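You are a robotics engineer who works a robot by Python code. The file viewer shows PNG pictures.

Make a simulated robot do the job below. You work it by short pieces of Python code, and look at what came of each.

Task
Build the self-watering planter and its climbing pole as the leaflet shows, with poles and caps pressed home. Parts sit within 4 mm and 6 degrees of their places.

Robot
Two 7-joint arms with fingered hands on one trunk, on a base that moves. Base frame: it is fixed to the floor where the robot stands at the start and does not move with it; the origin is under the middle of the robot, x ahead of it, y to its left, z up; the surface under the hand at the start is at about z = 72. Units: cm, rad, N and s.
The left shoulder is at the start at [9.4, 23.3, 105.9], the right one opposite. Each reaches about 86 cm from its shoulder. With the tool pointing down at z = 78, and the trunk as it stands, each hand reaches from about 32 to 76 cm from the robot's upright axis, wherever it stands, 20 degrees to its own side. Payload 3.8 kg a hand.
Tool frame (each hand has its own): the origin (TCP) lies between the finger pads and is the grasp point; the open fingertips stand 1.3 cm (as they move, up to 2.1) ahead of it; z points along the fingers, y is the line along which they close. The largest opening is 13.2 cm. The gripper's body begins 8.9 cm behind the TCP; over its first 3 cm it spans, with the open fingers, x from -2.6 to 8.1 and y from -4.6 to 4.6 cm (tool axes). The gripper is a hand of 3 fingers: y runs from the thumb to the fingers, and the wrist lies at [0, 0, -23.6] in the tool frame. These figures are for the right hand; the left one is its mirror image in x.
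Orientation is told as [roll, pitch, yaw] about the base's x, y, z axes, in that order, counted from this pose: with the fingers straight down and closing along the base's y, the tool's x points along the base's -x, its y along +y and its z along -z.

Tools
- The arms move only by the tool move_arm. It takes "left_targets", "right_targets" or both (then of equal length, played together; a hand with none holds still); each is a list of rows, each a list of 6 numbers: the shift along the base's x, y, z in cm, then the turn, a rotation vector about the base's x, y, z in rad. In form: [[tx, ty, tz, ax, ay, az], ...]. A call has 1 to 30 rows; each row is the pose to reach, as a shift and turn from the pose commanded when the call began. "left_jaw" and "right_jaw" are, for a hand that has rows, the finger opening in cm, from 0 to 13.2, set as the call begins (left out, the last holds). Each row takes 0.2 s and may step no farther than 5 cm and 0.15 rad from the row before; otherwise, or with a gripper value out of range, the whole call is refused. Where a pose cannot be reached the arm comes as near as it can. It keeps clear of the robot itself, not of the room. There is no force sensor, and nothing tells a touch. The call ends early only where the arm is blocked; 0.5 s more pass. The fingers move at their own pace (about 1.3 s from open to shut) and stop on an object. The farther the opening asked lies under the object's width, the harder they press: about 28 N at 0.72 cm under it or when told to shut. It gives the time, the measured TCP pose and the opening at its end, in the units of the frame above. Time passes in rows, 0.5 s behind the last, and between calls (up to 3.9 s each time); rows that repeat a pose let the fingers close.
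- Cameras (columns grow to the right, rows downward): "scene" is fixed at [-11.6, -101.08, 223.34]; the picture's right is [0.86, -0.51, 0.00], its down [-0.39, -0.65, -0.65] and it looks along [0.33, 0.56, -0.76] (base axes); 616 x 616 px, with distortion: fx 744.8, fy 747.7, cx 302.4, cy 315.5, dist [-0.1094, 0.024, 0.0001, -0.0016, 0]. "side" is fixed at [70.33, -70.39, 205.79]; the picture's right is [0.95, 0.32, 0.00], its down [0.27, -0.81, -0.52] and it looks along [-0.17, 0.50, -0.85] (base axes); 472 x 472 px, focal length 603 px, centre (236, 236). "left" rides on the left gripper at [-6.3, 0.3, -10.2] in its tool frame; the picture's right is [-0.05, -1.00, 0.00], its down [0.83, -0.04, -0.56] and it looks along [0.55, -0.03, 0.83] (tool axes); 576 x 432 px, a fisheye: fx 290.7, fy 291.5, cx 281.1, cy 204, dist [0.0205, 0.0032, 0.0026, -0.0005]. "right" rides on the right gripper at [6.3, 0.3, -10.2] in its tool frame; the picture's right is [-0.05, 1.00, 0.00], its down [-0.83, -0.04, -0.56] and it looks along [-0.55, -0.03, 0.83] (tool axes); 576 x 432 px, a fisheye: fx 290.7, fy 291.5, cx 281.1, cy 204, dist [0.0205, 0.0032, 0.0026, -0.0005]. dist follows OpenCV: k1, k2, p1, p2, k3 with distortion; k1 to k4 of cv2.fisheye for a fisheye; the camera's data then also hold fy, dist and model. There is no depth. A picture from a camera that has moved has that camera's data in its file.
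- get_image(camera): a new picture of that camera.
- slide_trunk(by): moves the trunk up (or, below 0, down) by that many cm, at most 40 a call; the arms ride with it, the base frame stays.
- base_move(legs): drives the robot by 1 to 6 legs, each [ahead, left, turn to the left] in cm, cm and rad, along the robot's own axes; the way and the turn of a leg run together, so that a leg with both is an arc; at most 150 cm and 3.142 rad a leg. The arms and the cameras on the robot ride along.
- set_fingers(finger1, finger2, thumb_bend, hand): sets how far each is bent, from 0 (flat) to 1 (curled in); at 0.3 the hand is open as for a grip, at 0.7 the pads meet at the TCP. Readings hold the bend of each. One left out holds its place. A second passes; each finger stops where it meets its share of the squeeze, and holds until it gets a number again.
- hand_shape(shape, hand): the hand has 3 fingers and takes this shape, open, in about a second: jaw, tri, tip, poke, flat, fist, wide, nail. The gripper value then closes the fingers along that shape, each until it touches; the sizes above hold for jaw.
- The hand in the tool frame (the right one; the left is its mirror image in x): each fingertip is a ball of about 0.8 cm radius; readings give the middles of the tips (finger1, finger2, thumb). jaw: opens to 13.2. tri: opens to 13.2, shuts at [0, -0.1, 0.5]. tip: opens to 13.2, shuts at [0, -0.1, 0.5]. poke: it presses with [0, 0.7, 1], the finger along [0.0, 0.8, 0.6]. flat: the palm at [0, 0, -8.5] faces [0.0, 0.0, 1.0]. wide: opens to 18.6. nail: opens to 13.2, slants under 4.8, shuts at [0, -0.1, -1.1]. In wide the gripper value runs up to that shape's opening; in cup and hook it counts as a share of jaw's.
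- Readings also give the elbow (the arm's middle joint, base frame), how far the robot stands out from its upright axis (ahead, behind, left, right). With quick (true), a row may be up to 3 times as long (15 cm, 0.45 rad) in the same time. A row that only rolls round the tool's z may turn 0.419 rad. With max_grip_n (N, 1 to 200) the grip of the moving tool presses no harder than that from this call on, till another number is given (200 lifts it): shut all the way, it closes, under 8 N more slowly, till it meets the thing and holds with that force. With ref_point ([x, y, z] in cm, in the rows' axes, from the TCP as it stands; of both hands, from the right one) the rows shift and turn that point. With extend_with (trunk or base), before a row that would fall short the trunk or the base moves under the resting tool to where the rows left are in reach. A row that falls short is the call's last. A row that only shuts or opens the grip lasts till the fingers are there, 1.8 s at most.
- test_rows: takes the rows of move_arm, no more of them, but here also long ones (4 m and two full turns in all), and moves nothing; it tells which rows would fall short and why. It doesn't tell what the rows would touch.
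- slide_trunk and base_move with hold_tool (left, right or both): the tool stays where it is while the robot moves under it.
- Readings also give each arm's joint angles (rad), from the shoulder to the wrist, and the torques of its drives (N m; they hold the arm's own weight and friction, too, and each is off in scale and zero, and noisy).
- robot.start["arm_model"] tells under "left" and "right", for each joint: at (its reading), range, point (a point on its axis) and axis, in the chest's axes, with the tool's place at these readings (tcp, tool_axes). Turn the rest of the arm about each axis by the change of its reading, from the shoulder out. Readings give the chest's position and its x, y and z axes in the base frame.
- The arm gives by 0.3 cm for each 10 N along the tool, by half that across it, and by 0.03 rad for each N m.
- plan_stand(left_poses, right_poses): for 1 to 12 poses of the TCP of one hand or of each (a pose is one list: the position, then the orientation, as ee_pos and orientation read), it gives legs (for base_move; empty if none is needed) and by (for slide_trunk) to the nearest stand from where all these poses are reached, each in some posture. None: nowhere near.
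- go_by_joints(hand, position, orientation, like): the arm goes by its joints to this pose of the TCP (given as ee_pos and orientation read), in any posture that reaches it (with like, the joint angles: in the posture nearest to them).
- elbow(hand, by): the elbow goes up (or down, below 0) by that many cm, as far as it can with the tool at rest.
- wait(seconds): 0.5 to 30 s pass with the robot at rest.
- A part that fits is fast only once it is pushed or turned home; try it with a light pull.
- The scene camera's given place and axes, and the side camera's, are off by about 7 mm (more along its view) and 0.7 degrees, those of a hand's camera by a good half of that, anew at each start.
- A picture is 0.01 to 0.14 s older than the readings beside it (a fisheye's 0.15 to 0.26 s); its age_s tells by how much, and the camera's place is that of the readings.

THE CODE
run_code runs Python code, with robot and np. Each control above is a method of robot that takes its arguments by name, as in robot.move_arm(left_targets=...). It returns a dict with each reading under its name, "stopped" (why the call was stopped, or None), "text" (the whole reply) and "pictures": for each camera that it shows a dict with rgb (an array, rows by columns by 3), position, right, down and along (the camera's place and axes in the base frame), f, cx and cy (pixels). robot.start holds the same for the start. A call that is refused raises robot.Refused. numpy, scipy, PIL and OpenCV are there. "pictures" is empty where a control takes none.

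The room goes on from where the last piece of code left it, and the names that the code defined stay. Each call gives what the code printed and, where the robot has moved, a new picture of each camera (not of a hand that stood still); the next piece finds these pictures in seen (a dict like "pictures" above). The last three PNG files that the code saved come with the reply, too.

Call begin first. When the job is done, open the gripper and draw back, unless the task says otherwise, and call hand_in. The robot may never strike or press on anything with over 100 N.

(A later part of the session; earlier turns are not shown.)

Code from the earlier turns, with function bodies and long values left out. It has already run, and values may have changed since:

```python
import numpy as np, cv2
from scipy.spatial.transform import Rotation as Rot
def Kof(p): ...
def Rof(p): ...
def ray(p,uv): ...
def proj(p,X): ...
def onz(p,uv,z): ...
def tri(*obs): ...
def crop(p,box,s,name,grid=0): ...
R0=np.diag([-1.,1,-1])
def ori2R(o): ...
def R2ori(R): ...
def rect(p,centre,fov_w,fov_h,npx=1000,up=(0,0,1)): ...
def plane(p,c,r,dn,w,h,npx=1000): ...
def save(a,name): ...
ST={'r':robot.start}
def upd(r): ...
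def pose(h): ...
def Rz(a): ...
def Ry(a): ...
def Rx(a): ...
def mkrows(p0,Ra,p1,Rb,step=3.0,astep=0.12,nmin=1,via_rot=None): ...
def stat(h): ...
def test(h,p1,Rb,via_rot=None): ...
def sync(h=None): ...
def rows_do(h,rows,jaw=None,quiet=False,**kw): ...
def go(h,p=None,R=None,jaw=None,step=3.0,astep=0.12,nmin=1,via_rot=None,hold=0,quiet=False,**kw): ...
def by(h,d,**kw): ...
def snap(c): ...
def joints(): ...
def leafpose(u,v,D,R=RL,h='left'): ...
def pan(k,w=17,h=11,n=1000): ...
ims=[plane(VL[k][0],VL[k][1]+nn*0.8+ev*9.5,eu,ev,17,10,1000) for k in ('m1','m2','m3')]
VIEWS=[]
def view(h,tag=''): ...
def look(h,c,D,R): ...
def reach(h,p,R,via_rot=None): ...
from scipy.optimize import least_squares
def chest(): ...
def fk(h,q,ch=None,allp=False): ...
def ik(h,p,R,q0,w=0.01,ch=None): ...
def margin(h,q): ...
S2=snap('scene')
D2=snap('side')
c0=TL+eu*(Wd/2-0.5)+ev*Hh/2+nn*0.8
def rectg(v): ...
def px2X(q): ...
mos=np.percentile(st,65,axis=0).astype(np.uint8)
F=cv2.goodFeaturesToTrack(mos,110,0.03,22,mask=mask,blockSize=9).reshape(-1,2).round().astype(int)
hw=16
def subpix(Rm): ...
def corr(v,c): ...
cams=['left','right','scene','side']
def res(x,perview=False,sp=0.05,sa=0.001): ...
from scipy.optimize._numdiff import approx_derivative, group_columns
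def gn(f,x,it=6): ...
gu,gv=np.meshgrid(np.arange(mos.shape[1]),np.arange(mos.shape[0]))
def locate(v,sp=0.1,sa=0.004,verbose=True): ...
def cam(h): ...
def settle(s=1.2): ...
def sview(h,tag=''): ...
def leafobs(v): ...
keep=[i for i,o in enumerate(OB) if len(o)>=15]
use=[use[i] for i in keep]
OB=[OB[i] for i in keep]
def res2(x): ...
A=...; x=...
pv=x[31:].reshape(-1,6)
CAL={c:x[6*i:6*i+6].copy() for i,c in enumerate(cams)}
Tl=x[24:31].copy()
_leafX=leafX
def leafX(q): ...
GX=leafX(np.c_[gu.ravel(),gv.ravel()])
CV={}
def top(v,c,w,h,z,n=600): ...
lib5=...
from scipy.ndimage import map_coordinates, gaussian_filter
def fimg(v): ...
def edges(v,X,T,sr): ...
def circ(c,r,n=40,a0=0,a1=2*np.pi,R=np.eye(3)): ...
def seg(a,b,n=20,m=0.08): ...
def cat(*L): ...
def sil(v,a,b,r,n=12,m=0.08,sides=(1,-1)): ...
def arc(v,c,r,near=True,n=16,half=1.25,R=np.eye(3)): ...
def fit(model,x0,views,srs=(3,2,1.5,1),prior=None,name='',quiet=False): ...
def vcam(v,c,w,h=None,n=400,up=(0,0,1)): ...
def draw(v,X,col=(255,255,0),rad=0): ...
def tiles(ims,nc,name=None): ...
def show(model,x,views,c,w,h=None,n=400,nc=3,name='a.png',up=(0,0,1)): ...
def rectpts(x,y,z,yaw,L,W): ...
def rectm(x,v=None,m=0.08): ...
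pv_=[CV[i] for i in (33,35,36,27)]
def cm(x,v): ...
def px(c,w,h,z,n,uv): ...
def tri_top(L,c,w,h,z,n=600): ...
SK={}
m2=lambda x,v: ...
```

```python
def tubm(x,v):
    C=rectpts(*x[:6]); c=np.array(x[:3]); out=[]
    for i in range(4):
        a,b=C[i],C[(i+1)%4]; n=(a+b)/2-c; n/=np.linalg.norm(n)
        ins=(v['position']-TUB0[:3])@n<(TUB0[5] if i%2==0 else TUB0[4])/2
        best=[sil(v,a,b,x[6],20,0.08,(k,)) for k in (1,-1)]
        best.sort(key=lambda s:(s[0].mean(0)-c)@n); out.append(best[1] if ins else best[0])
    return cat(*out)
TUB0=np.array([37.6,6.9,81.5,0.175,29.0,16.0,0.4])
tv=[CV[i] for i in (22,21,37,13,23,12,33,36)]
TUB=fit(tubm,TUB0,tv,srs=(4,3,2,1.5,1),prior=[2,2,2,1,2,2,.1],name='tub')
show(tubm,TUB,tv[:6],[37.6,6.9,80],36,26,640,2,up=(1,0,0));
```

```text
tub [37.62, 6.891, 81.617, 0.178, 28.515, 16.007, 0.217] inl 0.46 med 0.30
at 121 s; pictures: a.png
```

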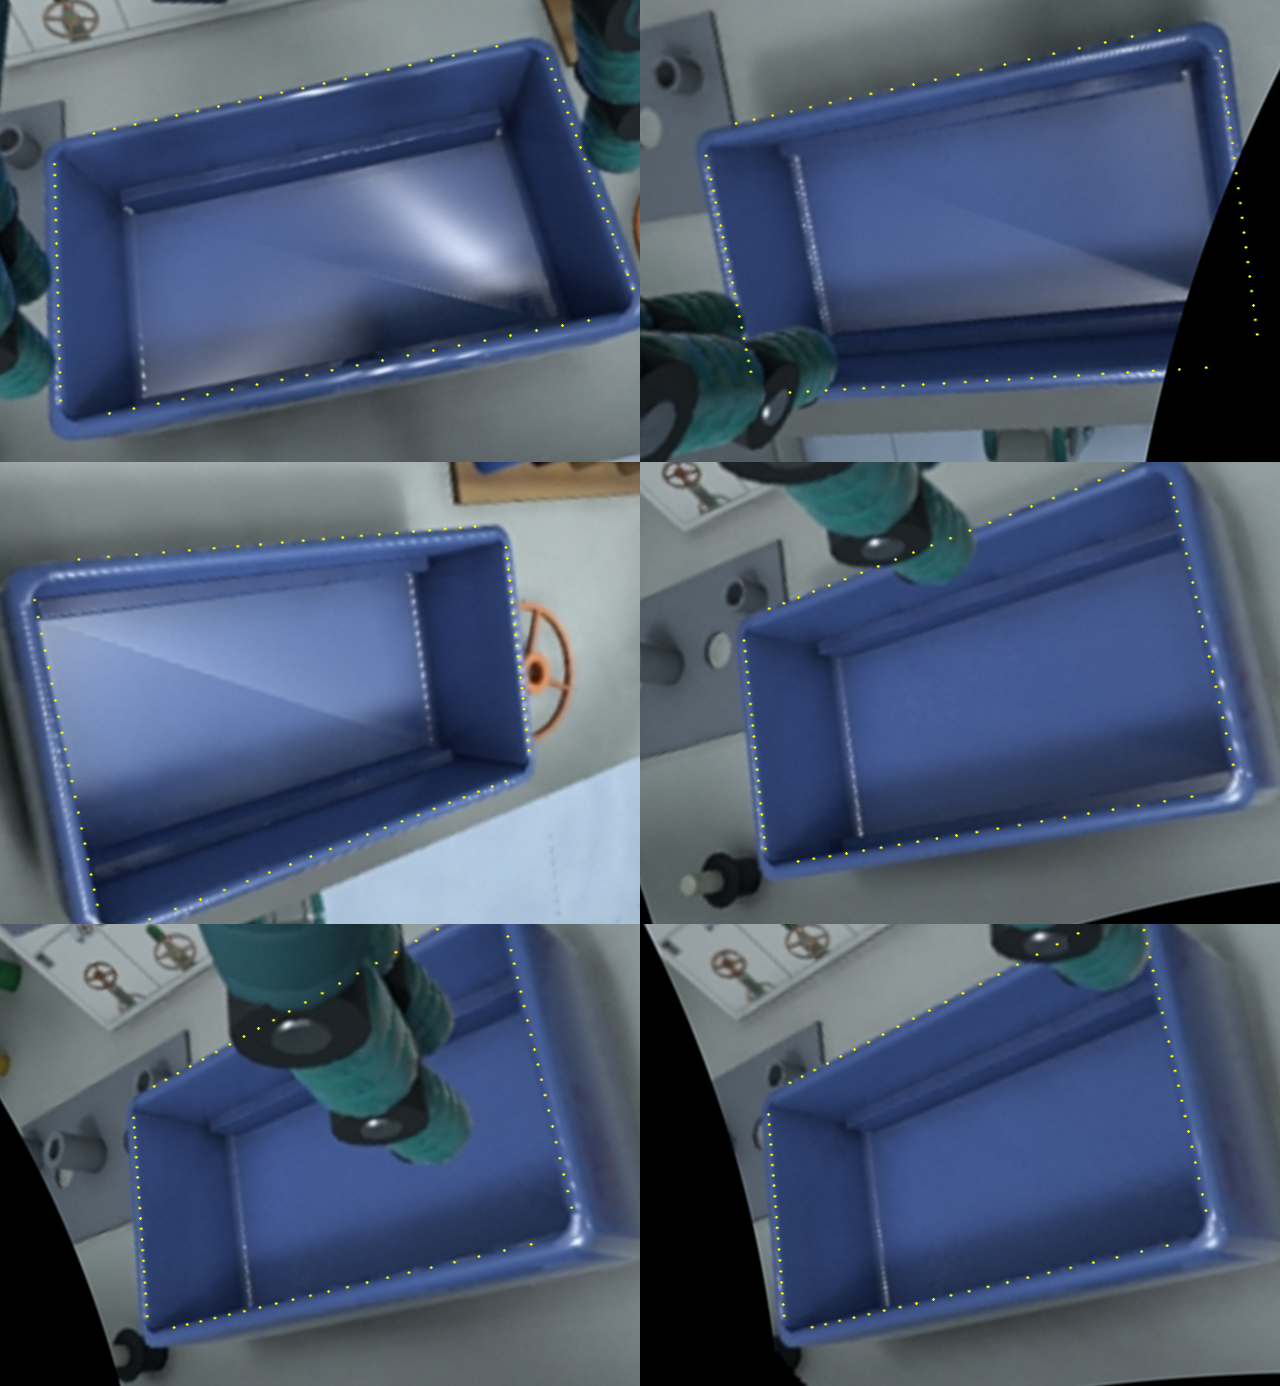

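```python
def tubo(x,v):
    C=rectpts(*x[:6]); c=np.array(x[:3]); out=[]
    for i in range(4):
        a,b=C[i],C[(i+1)%4]; n=(a+b)/2-c; n/=np.linalg.norm(n)
        ins=(v['position']-TUB0[:3])@n<(TUB0[5] if i%2==0 else TUB0[4])/2
        best=[sil(v,a,b,0.4,20,0.08,(k,)) for k in (1,-1)]
        best.sort(key=lambda s:(s[0].mean(0)-c)@n)
        if ins: out.append(best[1])
    return cat(*out)
TUB0=np.array([37.55,6.9,81.5,0.178,29.3,16.0])
tv=[CV[i] for i in (22,21,37,13,23,12,33,36)]
TUB=fit(tubo,TUB0,tv,srs=(4,3,2,1.5,1),name='tub')
show(tubo,TUB,tv[:4],[37.6,6.9,80],36,26,500,2,up=(1,0,0));
tiles([vcam(CV[i],[59,-28,82],36,26,700) for i in (24,23,25,26)],2,'b.png');
```

```text
tub [37.642, 6.808, 81.686, 0.18, 28.819, 15.56] inl 0.50 med 0.23
at 121 s; pictures: a.png, b.png
```

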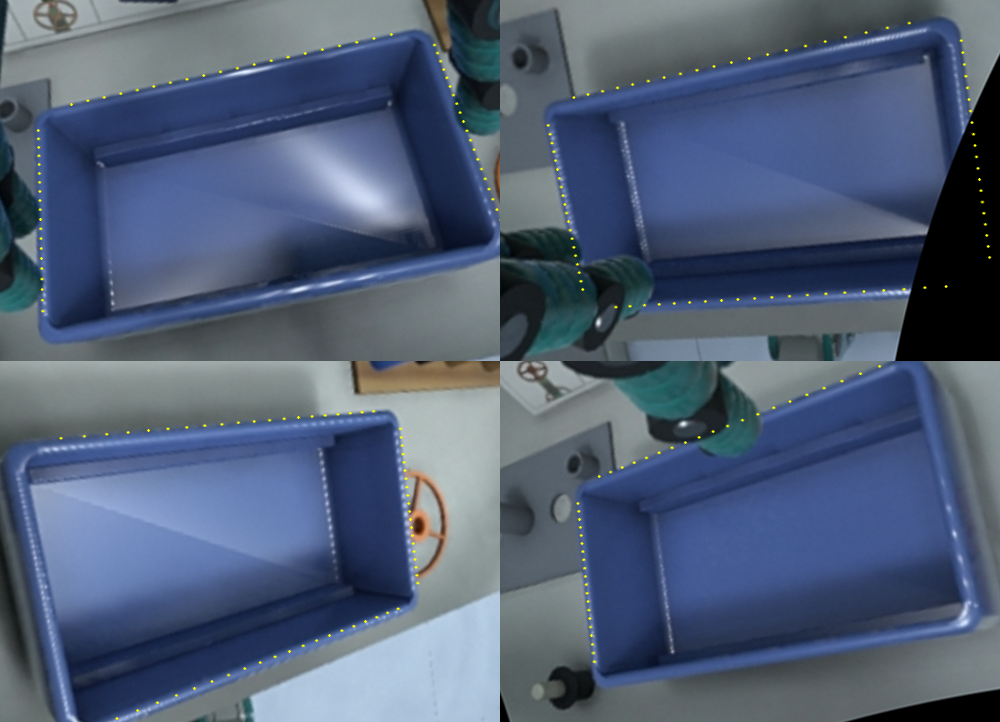

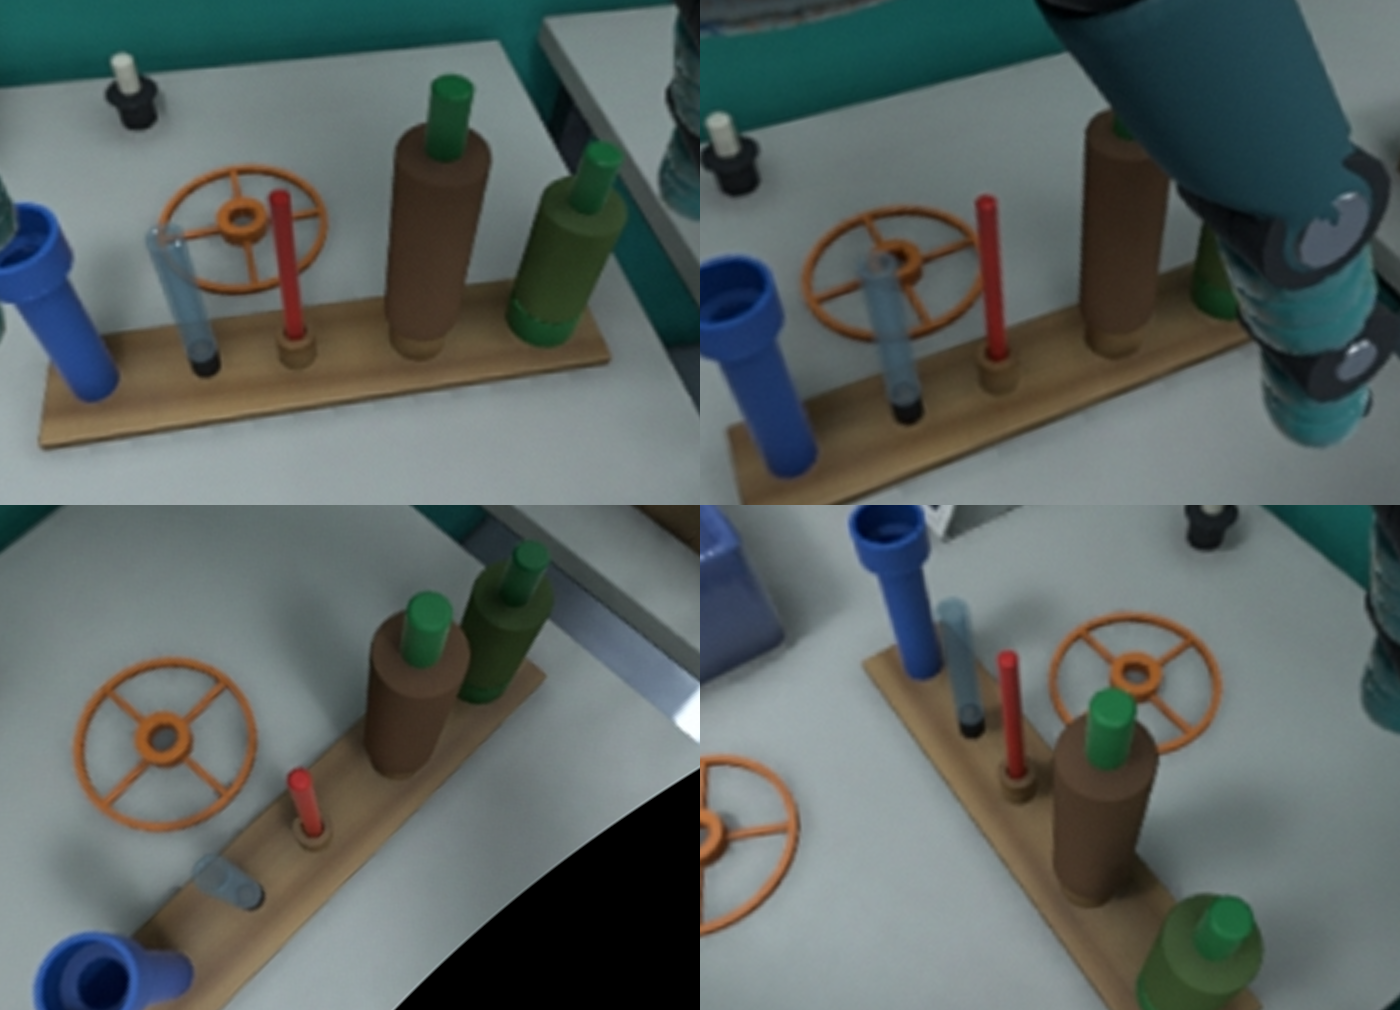

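```python
VC={i:vcam(CV[i],[59,-28,82],36,26,700) for i in (24,23,25,26)}
def T(d): return tri(*[(VC[i],uv) for i,uv in d.items()])
G={}
for k,d in dict(red={24:(280,197),23:(287,203),25:(300,272),26:(308,155)},brown={24:(452,88),25:(430,105),26:(413,203)},bsh={24:(444,152),25:(420,147),26:(406,252)},
 green={24:(602,154),25:(531,52),26:(530,411)},clear={24:(165,237),23:(178,266),25:(210,370),26:(253,105)},blue={23:(35,285),25:(86,475),26:(188,15)},ring2={24:(242,214),25:(163,233),26:(436,168)},wick2={24:(122,61),23:(18,120)}).items():
    G[k],e=T(d); print(k,G[k],e)
rv=[CV[i] for i in (24,23,25,26,13,12)]
def stack(x,v,secs,tops=(),bots=(),R=np.eye(3),o=None):
    """secs: (z0,z1,r); tops: (z,r) far arcs; bots: (z,r) near arcs"""
    o=np.array([x[0],x[1],0.]) if o is None else o; P=lambda z:o+R[:,2]*z
    return cat(*([sil(v,P(a),P(b),r,max(4,int(abs(b-a)*2))) for a,b,r in secs]+[arc(v,P(z),r,False,12,R=R) for z,r in tops]+[arc(v,P(z),r,True,12,R=R) for z,r in bots]))
M={}
M['red']=(lambda x,v:stack(x,v,[(75.5,x[2],x[3])],[(x[2],x[3])]),[*G['red'],0.4])
M['brown']=(lambda x,v:stack(x,v,[(x[4]+.8,x[2],x[3]),(x[6],x[4],x[5])],[(x[2],x[3]),(x[4],x[5])],[(x[4],x[3]),(x[6],x[5])]),[*G['brown'],0.8,G['bsh'][2],2.0,75.5])
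M['green']=(lambda x,v:stack(x,v,[(x[4]+.8,x[2],x[3]),(x[6]+1.5,x[4],x[5])],[(x[2],x[3]),(x[4],x[5])],[(x[4],x[3]),(x[6],x[5])]),[*G['green'],0.8,G['green'][2]-3.7,2.0,72.8])
M['clear']=(lambda x,v:stack(x,v,[(x[4],x[2],x[3])],[(x[2],x[3])],[(x[4],x[3])]),[*G['clear'],0.8,72.8])
M['blue']=(lambda x,v:stack(x,v,[(x[4],x[2],x[3]),(x[6],x[4]-1.5,x[5])],[(x[2],x[3])],[(x[4],x[3]),(x[6],x[5])]),[*G['blue'],2.0,G['blue'][2]-2.5,1.3,72.8])
FX={}
for k,(m,x0) in M.items(): FX[k]=fit(m,x0,rv[:5],srs=(3,2,1.5,1,1),name=k)
ims=[]
for i in (24,26,13,25):
    w=vcam(CV[i],[59,-28,82],36,26,700)
    for k in M: draw(w,M[k][0](FX[k],CV[i])[0])
    ims.append(w)
tiles(ims,2,'a.png');
```

```text
red [ 58.3  -24.85  86.73] [0.28 1.03 1.26 1.17]
brown [ 59.63 -32.16  91.85] [1.2  0.8  1.45]
bsh [ 59.61 -32.19  88.31] [0.79 0.89 0.14]
green [ 61.01 -39.91  87.1 ] [0.79 1.15 2.33]
clear [ 57.37 -19.38  84.94] [1.   2.41 1.98 2.11]
blue [ 56.21 -13.41  86.59] [5.74 4.4  1.46]
ring2 [ 69.21 -20.23  73.65] [0.8  1.65 0.82]
wick2 [ 81.39 -10.03  77.95] [0.56 0.62]
red [58.325, -24.774, 86.707, 0.452] inl 0.76 med 0.22
Traceback (most recent call last):
  File "code28", line 20, in <module>
    for k,(m,x0) in M.items(): FX[k]=fit(m,x0,rv[:5],srs=(3,2,1.5,1,1),name=k)
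                                     ~~~^^^^^^^^^^^^^^^^^^^^^^^^^^^^^^^^^^^^^^
ValueError: operands could not be broadcast together with shapes (96,2) (108,2)
at 121 s; pictures: none, as the robot has not moved
```

```python
def stack(x,v,secs,tops=(),bots=(),R=np.eye(3),o=None):
    o=np.array([x[0],x[1],0.]) if o is None else o; P=lambda z:o+R[:,2]*z
    return cat(*([sil(v,P(a),P(b),r,12) for a,b,r in secs]+[arc(v,P(z),r,False,12,R=R) for z,r in tops]+[arc(v,P(z),r,True,12,R=R) for z,r in bots]))
for k,(m,x0) in M.items(): FX[k]=fit(m,x0,rv[:5],srs=(3,2,1.5,1,1),name=k)
ims=[]
for i in (24,26,13,25):
    w=vcam(CV[i],[59,-28,82],36,26,700)
    for k in M: draw(w,M[k][0](FX[k],CV[i])[0])
    ims.append(w)
tiles(ims,2,'a.png');
```

```text
red [58.327, -24.775, 86.713, 0.445] inl 0.77 med 0.21
brown [59.619, -32.139, 91.8, 0.906, 88.559, 2.143, 75.967] inl 0.52 med 0.25
green [61.031, -39.982, 87.135, 0.782, 83.647, 2.146, 73.206] inl 0.50 med 0.22
clear [57.332, -19.394, 85.08, 0.866, 73.363] inl 0.78 med 0.25
blue [56.184, -13.03, 86.158, 2.057, 84.14, 1.316, 73.251] inl 0.74 med 0.21
at 121 s; pictures: a.png
```

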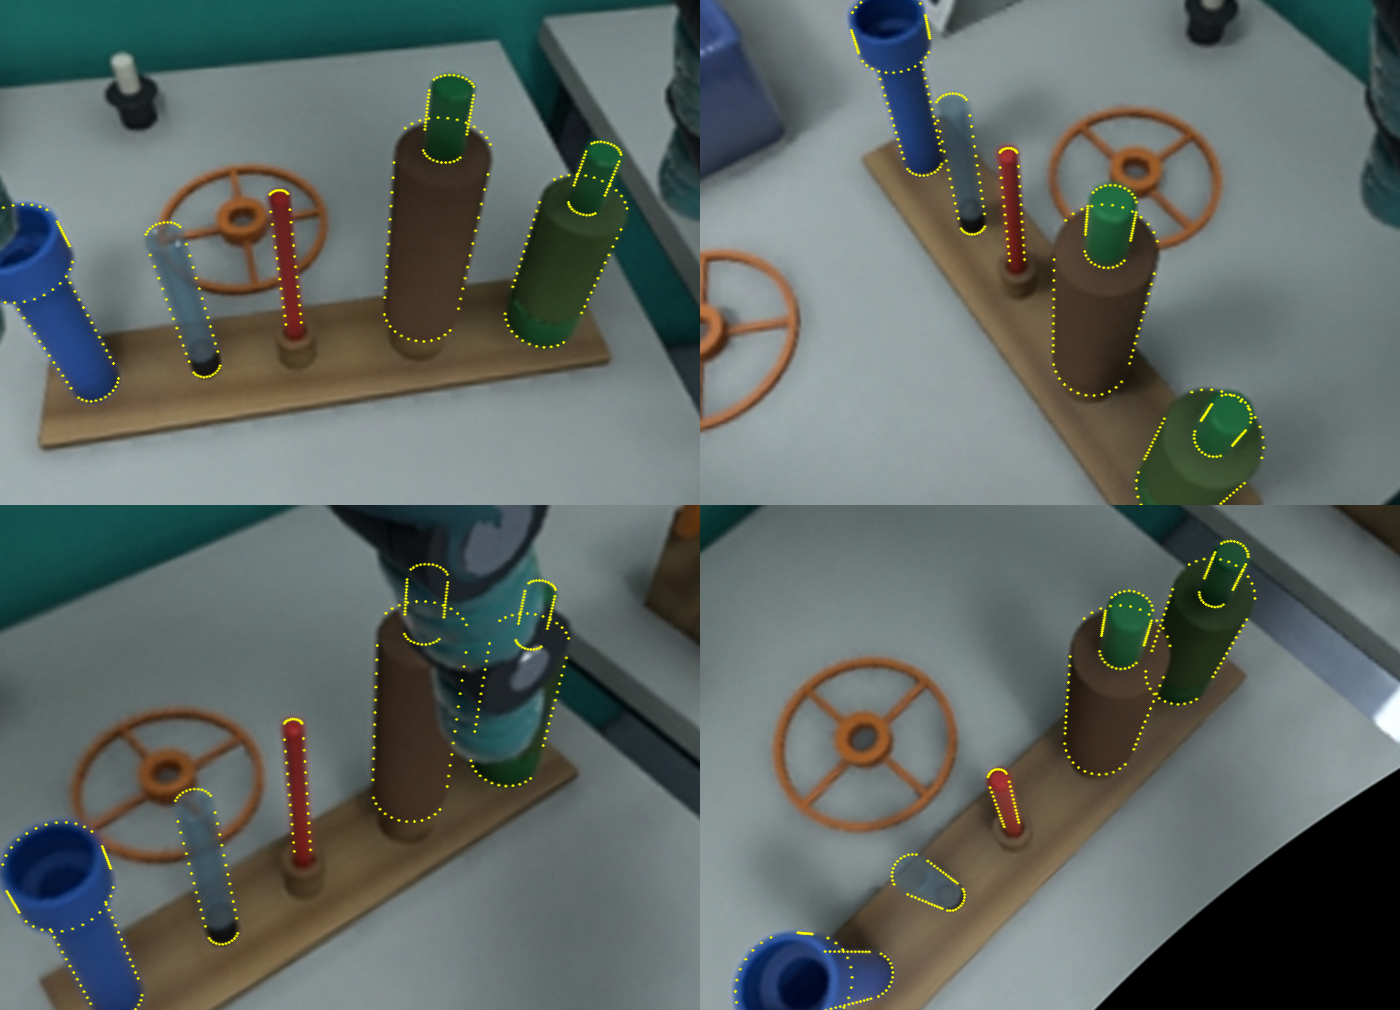

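```python
def lcam(h,wait=True,loc=True):
    if wait: settle()
    v=cam(h)
    return locate(v,0.07,0.0015,False)[0] if loc else v
TV=[]
for c,Dd,Rr in [((37.6,6.8,80),31,Rz(0.18)@Ry(-0.5)@R0),((37.6,6.8,80),30,Rz(0.18)@Ry(-0.25)@R0),((37.6,6.8,80),31,Rz(0.18+1.57)@Ry(-0.45)@R0)]:
    p=look('left',c,Dd,Rr); print(p)
    if reach('left',p,Rr): go('left',p,Rr,quiet=True); TV.append(lcam('left'))
TUB0=np.array([37.55,6.8,81.6,0.178,28.9,16.0])
TUB=fit(tubo,TUB0,TV+[CV[i] for i in (22,21,37,13)],srs=(2,2,1.5,1),name='tub')
show(tubo,TUB,TV+[CV[21]],[37.6,6.9,80],36,26,640,2,up=(1,0,0));
```

```text
[39.44  7.78 98.78]
[43.64  8.51 96.77]
[36.46  9.57 98.66]
tub [37.468, 6.777, 81.689, 0.179, 28.813, 15.92] inl 0.66 med 0.25
at 131 s; pictures: scene, left, side, a.png
```

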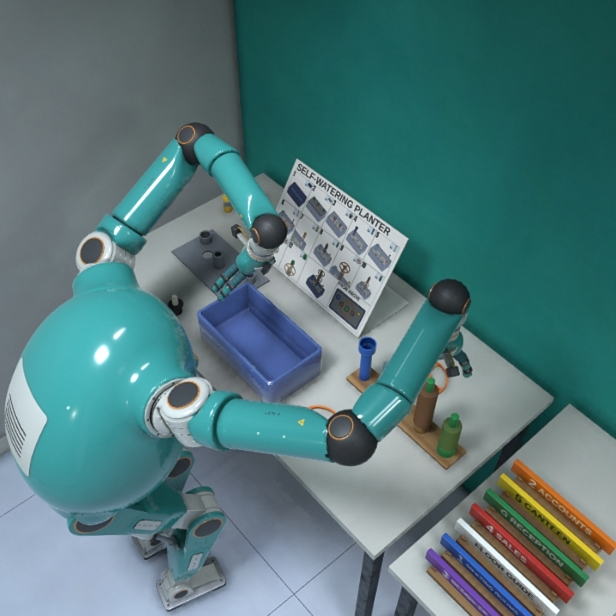

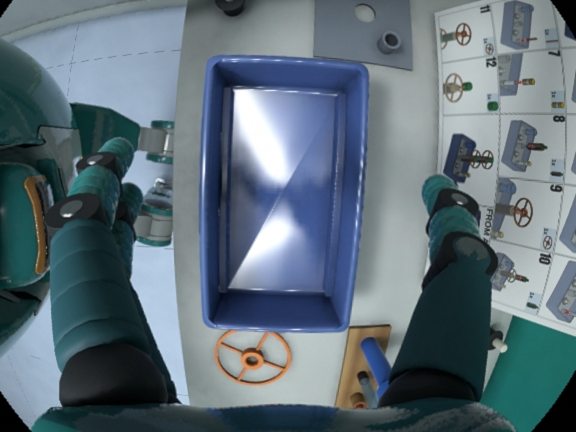

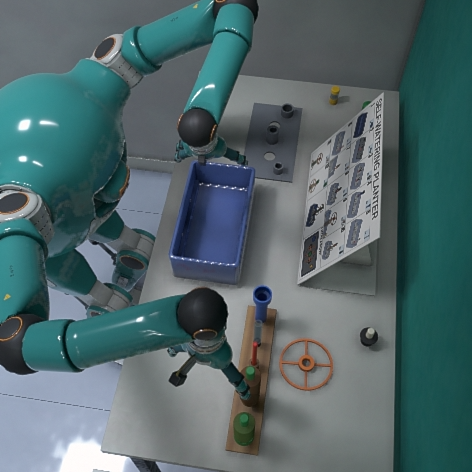

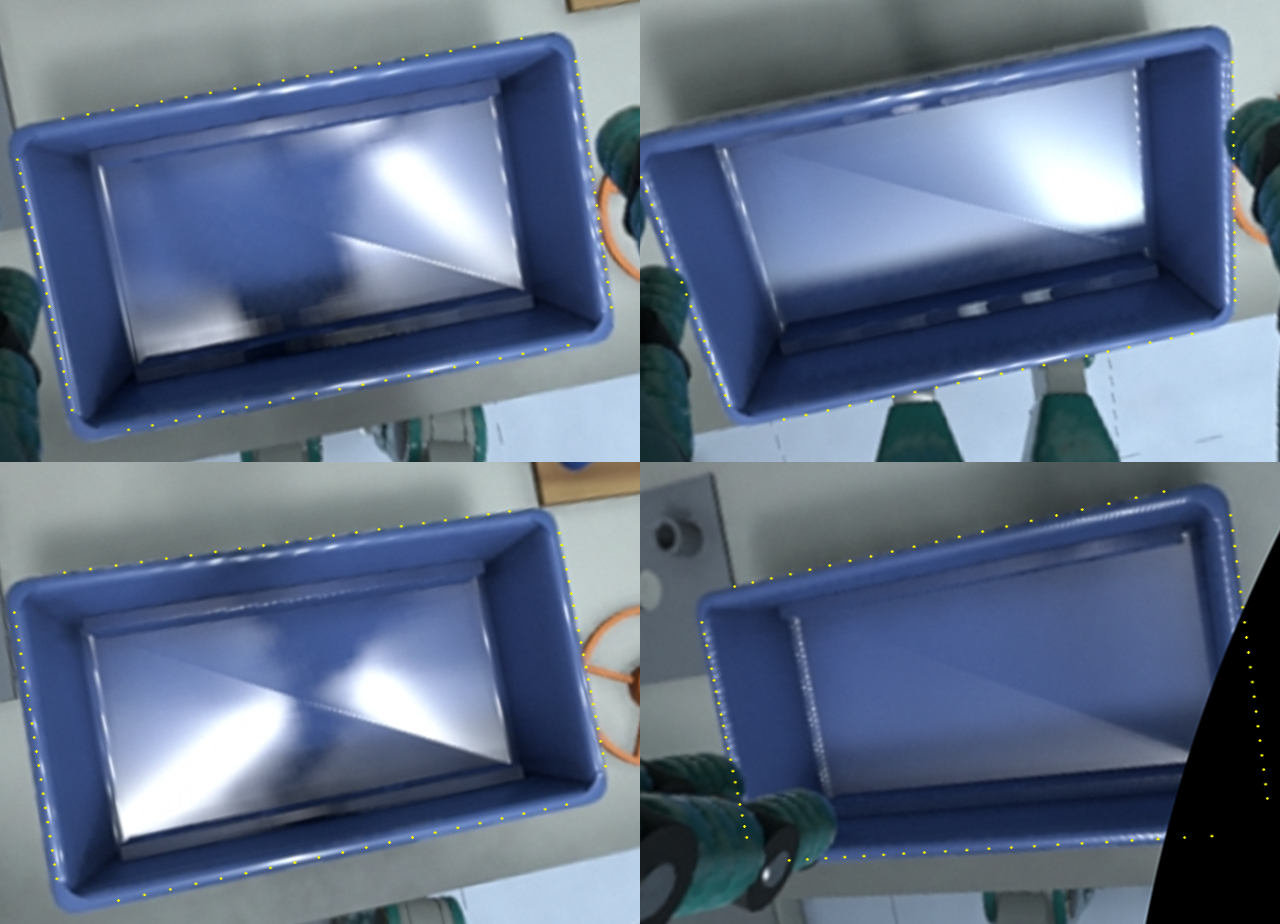

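```python
yawT=0.179; ex=Rz(yawT)[:,0]; ey=Rz(yawT)[:,1]
def ttop(v,z,c=(37.47,6.78),w=34,h=20,n=680): return plane(v,[c[0],c[1],z],-ey,-ex,w,h,n)
def half_edges(im,s):
    b=im[...,2].astype(float)-0.5*(im[...,0].astype(float)+im[...,1]); b=b/(im.sum(2)/3+10); m=b>0.25; H,W=m.shape; out=[]
    for rows in (range(H//2-120,H//2-60),range(H//2+60,H//2+120)):
        out.append((np.median([(W/2-np.where(m[r])[0].min())/s for r in rows]),np.median([(W/2-np.where(m[r])[0].max()-1)/s for r in rows])))
    for cols in (range(W//2-240,W//2-160),range(W//2+160,W//2+240)):
        out.append((np.median([(H/2-np.where(m[:,c])[0].min())/s for c in cols]),np.median([(H/2-np.where(m[:,c])[0].max()-1)/s for c in cols])))
    return np.array(out).ravel()
for v in TV+[CV[22],CV[21],CV[37]]: print(half_edges(ttop(v,81.7),20))
tiles([ttop(TV[0],81.7),ttop(TV[2],81.7)]+[ttop(v,76.0) for v in (TV[0],TV[2],CV[22],CV[37],TV[1],CV[13])],2,'a.png');
```

```text
[ 17.   -14.85  17.   -17.     8.4   -8.65   8.4   -8.65]
[ 16.95 -14.75  17.   -14.8    8.65  -8.5    8.65  -8.5 ]
[ 15.2  -14.8   15.15 -14.7    8.35  -8.65   8.3   -8.65]
[ 17.   -17.    17.   -14.85   8.4   -8.75   8.45  -8.7 ]
[ 15.35 -14.8   17.   -11.3    8.35  -8.7    8.4   -8.12]
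[ 15.4  -14.8   15.4  -14.75   8.35  -8.6    8.3   -8.65]
at 131 s; pictures: a.png
```

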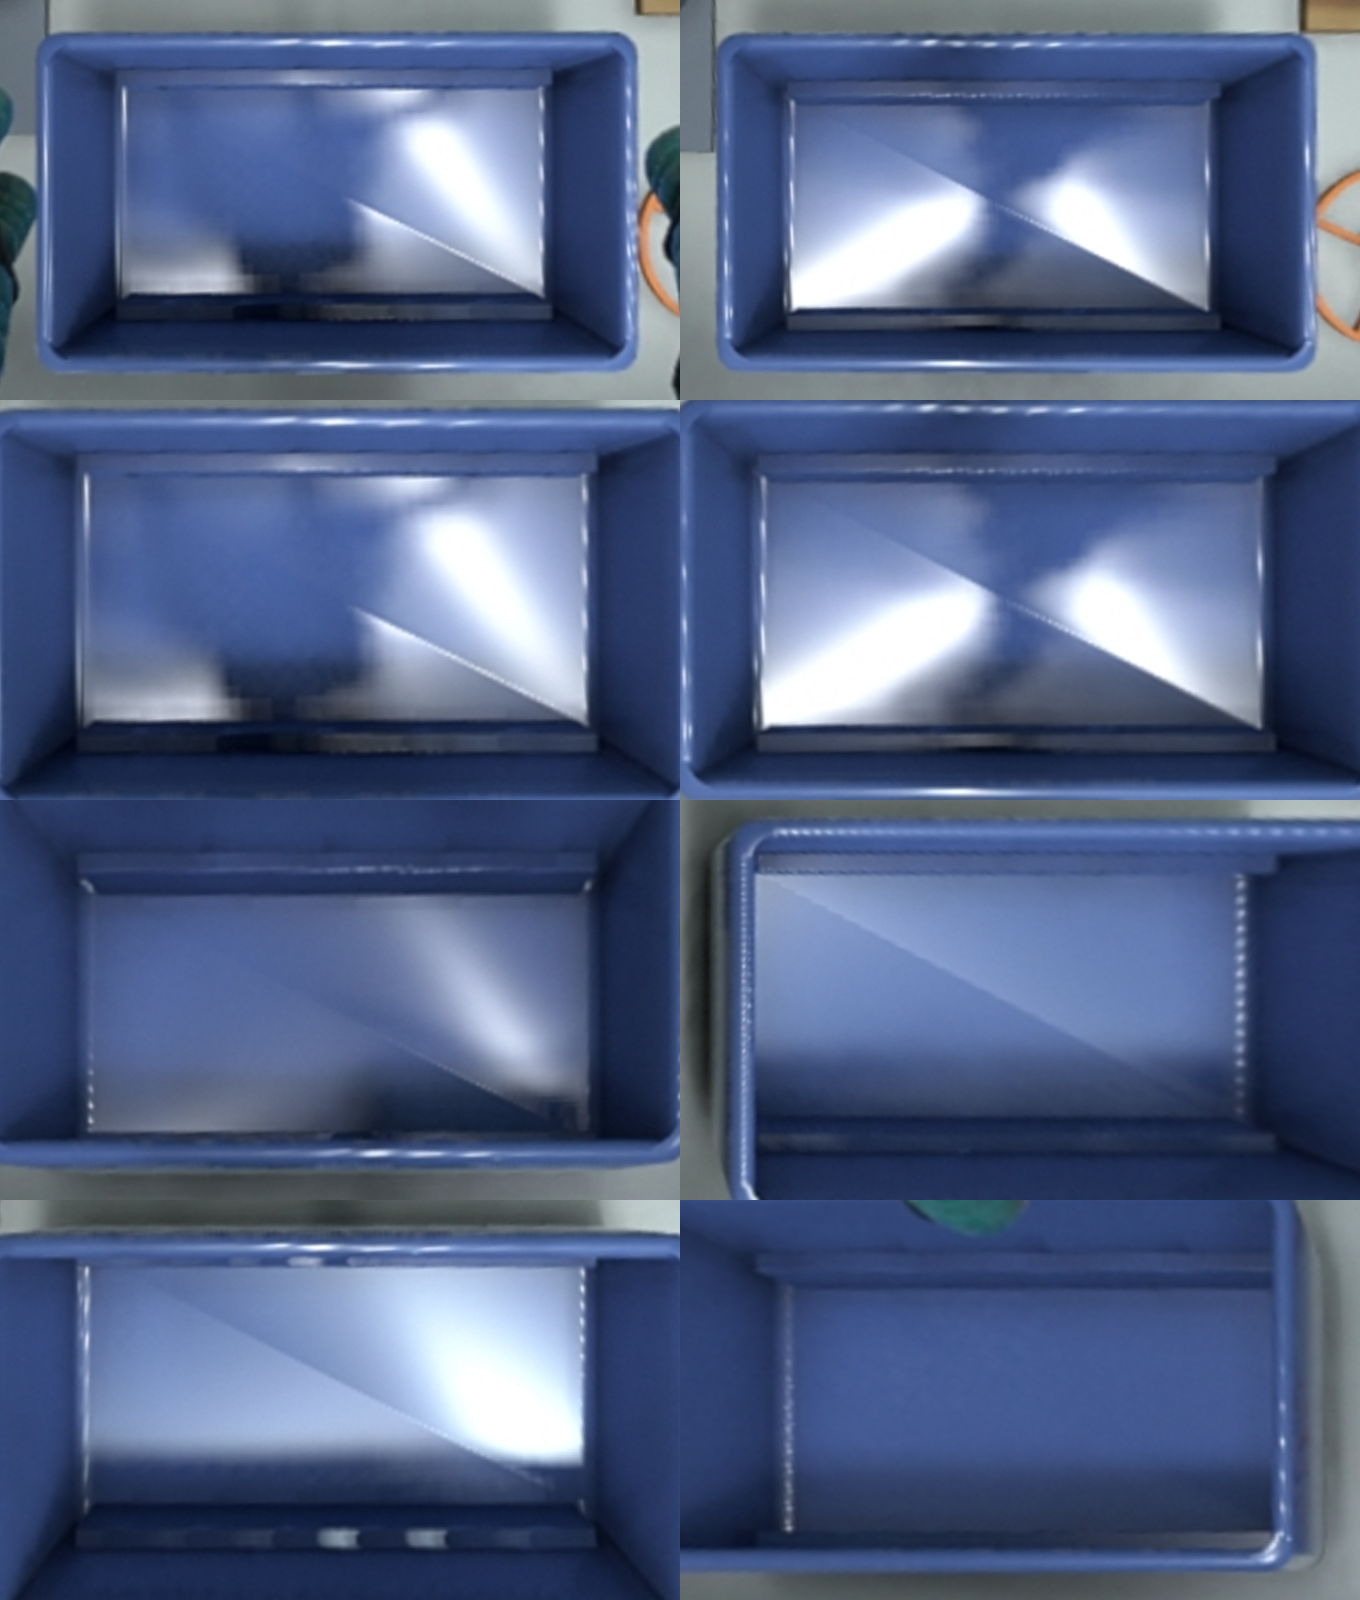

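```python
TC=np.array([37.315,6.905]); 
def jaw(h,w,n=None,quiet=False):
    kw={} if n is None else dict(max_grip_n=n)
    r=rows_do(h,[[0]*6]*2,jaw=w,quiet=True,**kw)
    if not quiet: print(h,'gap',r[h+'_finger_gap'],'tips',r[h+'_fingertips'],'bend',r[h+'_bend'])
    return r
go('right',[45,-28,103],Rz(0.18)@R0)
ims=[]
for sh in ('jaw','tri','tip','nail'):
    upd(robot.hand_shape(shape=sh,hand='right')); print(sh)
    for w in (6,4,1.6,0.0):
        jaw('right',w)
        if w in (1.6,): settle(0.5); ims.append(snap('right')['rgb'])
upd(robot.hand_shape(shape='jaw',hand='right'))
tiles(ims,2,'a.png');
```

```text
right at [ 45.01 -27.95 103.05] err [0.01 0.05 0.05] aerr [-0.1  0.2 -0.3] gap 13.22 t 133.6
jaw
right gap 5.94 tips [[1.23, 3.78, 0.46], [-1.26, 3.82, 0.55], [0.05, -3.89, 0.41]] bend [0.52, 0.52, 0.52]
right gap 3.51 tips [[1.21, 2.53, 0.33], [-1.16, 2.38, 0.44], [-0.02, -2.19, 0.23]] bend [0.61, 0.61, 0.6]
right gap 1.54 tips [[1.16, 1.49, 0.56], [-1.19, 1.49, 0.45], [0.01, -1.6, 0.42]] bend [0.66, 0.66, 0.65]
right gap 0.0 tips [[1.21, 0.08, 0.39], [-1.27, 0.16, 0.42], [0.09, -0.15, 0.26]] bend [0.73, 0.73, 0.71]
tri
right gap 5.9 tips [[1.18, 3.67, 0.51], [-1.22, 3.73, 0.48], [0.01, -3.92, 0.39]] bend [0.52, 0.52, 0.52]
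right gap 3.92 tips [[1.22, 2.7, 0.54], [-1.15, 2.62, 0.51], [0.04, -2.79, 0.39]] bend [0.58, 0.58, 0.58]
right gap 1.51 tips [[1.18, 1.53, 0.49], [-1.19, 1.54, 0.45], [-0.02, -1.63, 0.44]] bend [0.66, 0.66, 0.66]
right gap 0.01 tips [[1.17, 0.11, 0.27], [-1.2, 0.16, 0.33], [0.05, -0.15, 0.13]] bend [0.73, 0.73, 0.73]
tip
right gap 5.9 tips [[1.14, 3.76, 0.61], [-1.12, 3.91, 0.53], [-0.01, -3.92, 0.46]] bend [0.52, 0.52, 0.52]
right gap 3.51 tips [[1.19, 2.23, 0.4], [-1.21, 2.37, 0.38], [-0.01, -2.28, 0.15]] bend [0.61, 0.61, 0.6]
right gap 1.66 tips [[1.2, 1.45, 0.51], [-1.25, 1.48, 0.49], [-0.04, -1.7, 0.31]] bend [0.66, 0.66, 0.65]
right gap 0.0 tips [[1.21, 0.18, 0.3], [-1.23, 0.21, 0.29], [0.01, -0.11, 0.08]] bend [0.73, 0.73, 0.72]
nail
right gap 6.04 tips [[1.23, 3.81, -0.22], [-1.26, 3.87, -0.23], [0.01, -3.94, -0.34]] bend [0.53, 0.53, 0.42]
right gap 4.1 tips [[1.29, 2.79, -1.13], [-1.21, 2.81, -1.13], [-0.01, -2.98, -1.14]] bend [0.62, 0.62, 0.45]
right gap 1.61 tips [[1.21, 1.57, -1.13], [-1.14, 1.58, -1.09], [0.0, -1.77, -1.23]] bend [0.71, 0.71, 0.54]
right gap 0.0 tips [[1.27, -0.03, -1.34], [-1.2, 0.02, -1.33], [-0.02, -0.2, -1.48]] bend [0.78, 0.78, 0.9]
at 166 s; pictures: scene, right, side, a.png
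```

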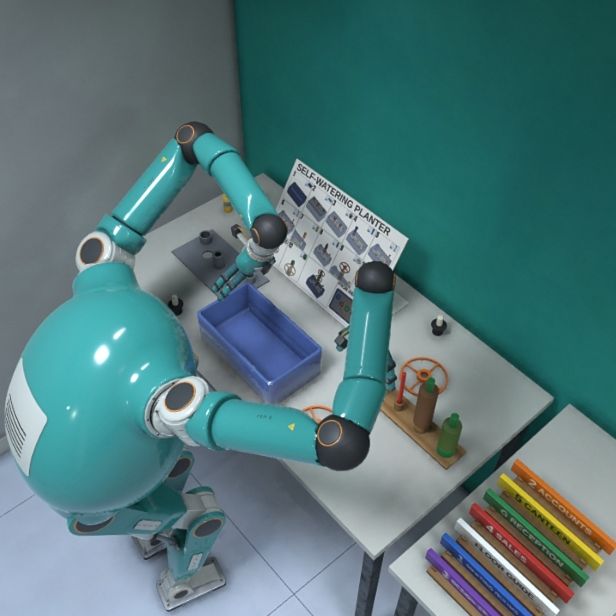

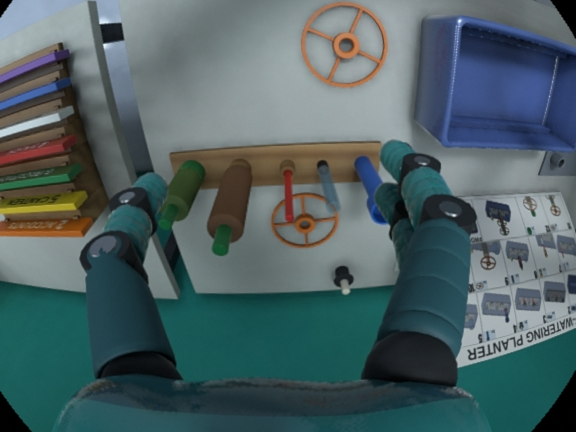

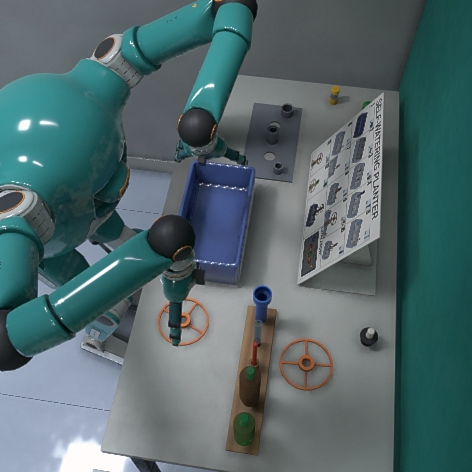

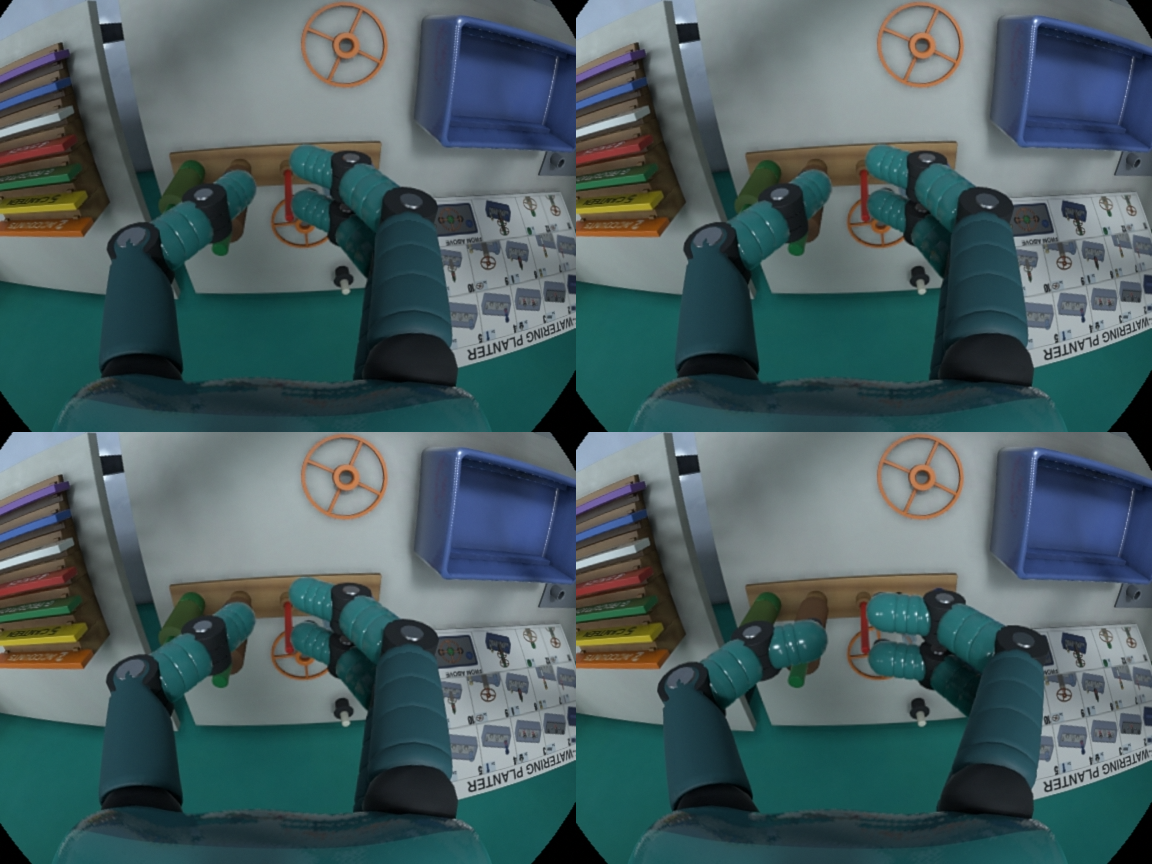

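```python
MNT={}
for h in ('left','right'):
    vs=[corr(v,CAL[h]) for i,v in enumerate(VIEWS) if v['hand']==h and i>=12]
    t=np.mean([(v['position']-v['tcp'])@v['R'] for v in vs],0); Rm=Rot.from_matrix([Rof(v)@v['R'] for v in vs]).mean().as_matrix(); MNT[h]=(t,Rm); print(h,t)
def toolpose(v):
    t,Rm=MNT[v['hand']]; R=Rof(v).T@Rm; return v['position']-R@t,R
def intool(v):
    o=dict(v); t,Rm=MNT[v['hand']]; o['position']=t; o['right'],o['down'],o['along']=Rm; return o
def prec(h,p=None,R=None,tol=0.0):
    pass
Rp=Rz(0.171)@R0
go('left',[40,25,98],Rp,quiet=True); go('left',[42.36,40.93,90],Rp,jaw=6.5,quiet=True); go('left',[42.36,40.93,81],Rp,step=2)
v=lcam('left'); tp,tR=toolpose(v); print('tool by cam',tp,R2ori(tR),'read',pose('left')[0])
s=fit(lambda x,v:m2([x[0],x[1],76.97,1.7,0.92],v),[42.36,40.93],[v],name='sock'); print('socket in tool',(np.r_[s,76.97]-tp)@tR)
joints()
```

```text
left [ -6.16   0.42 -10.42]
right [  6.84   0.86 -11.05]
left at [42.41 41.06 81.13] err [0.05 0.13 0.13] aerr [ 0.1  0.  -0.2] gap 6.55 t 172.5
tool by cam [42.31 40.93 81.03] [ 0.   -0.    0.17] read [42.46 41.07 81.11]
sock [42.431, 40.884] inl 0.35 med 0.47
socket in tool [-0.11 -0.07  4.06]
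left [1.778, 1.871, -1.454, 2.044, -1.422, 1.278, -0.827] elb [16.64, 54.25, 113.18]
right [2.395, 1.55, -1.382, 1.874, -1.112, 1.817, 2.299] elb [25.34, -48.61, 118.29]
at 174 s; pictures: scene, right, left, side
```

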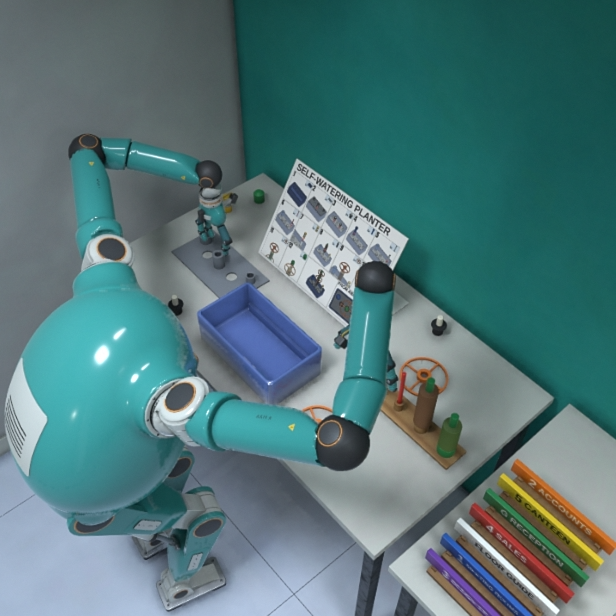

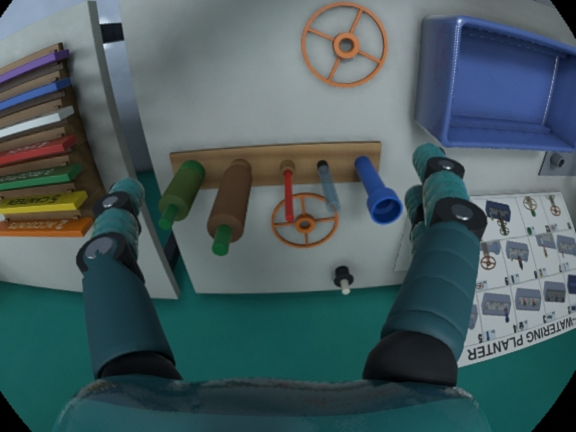

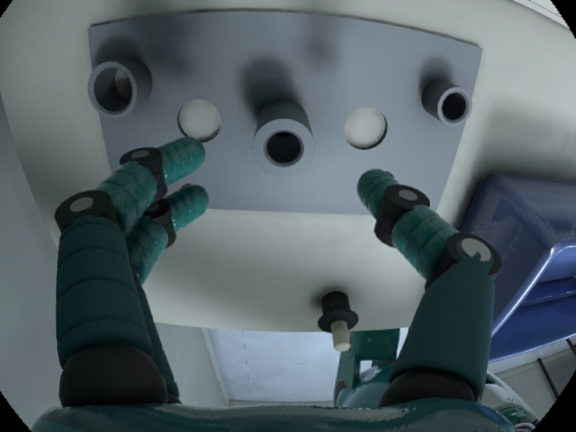

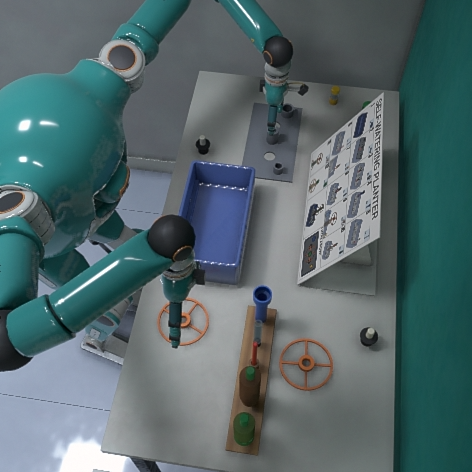

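```python
go('left',[42.38,40.85,75.7],Rp,step=1.2)
jaw('left',3.8); jaw('left',0,n=30)
v0=lcam('left')
by('left',[0,0,2.5],step=0.6); v1=lcam('left'); print(ST['r']['left_finger_gap'])
def plate_m(x,v):
    R=Rot.from_rotvec(x[3:6]).as_matrix()@Rz(0.171); o=np.array(x[:3]); P=lambda a,b,c:o+R@np.array([a,b,c])
    C=[P(sx*7.32,sy*13.83,0) for sx,sy in ((1,1),(1,-1),(-1,-1),(-1,1))]
    L=[seg(C[i],C[(i+1)%4],20) for i in range(4)]
    L+=[circ(P(0,0,4.57),0.92,16,R=R),circ(P(2.98,-10.78,2.56),0.92,16,R=R),circ(P(2.98,10.78,2.56),1.43,16,R=R)]
    L+=[circ(P(0,s*5.75,0),1.55,16,R=R) for s in (1,-1)]
    return cat(*L)
pr=[1,1,1,.05,.05,.05]
a=fit(plate_m,[42.37,40.94,72.4,0,0,0],[v0],prior=pr,name='closed'); b=fit(plate_m,a+[0,0,2.5,0,0,0],[v1],prior=pr,name='lifted')
w=dict(v1); w['rgb']=v1['rgb'].copy(); save(cv2.resize(draw(w,plate_m(b,v1)[0])['rgb'],None,fx=2,fy=2,interpolation=cv2.INTER_CUBIC),'a.png')
```

```text
left at [42.22 40.96 75.98] err [-0.16  0.11  0.28] aerr [ 0.1 -0.  -0.2] gap 6.55 t 175.2
left gap 3.82 tips [[-1.18, 2.63, 0.49], [1.17, 2.75, 0.53], [-0.02, -2.8, 0.41]] bend [0.58, 0.59, 0.58]
left gap 2.65 tips [[-1.19, 2.23, 0.49], [1.15, 1.88, 0.57], [0.01, -2.14, 0.3]] bend [0.62, 0.64, 0.62]
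left at [42.3  40.93 78.25] err [-0.08  0.08  0.05] aerr [ 0.1  0.  -0.2] gap 2.57 t 181.0
2.57
closed [42.599, 40.986, 72.492, 0.006, 0.002, 0.007] inl 0.37 med 0.22
lifted [42.583, 41.061, 74.978, -0.006, 0.014, 0.012] inl 0.39 med 0.18
at 182 s; pictures: scene, left, side, a.png
```

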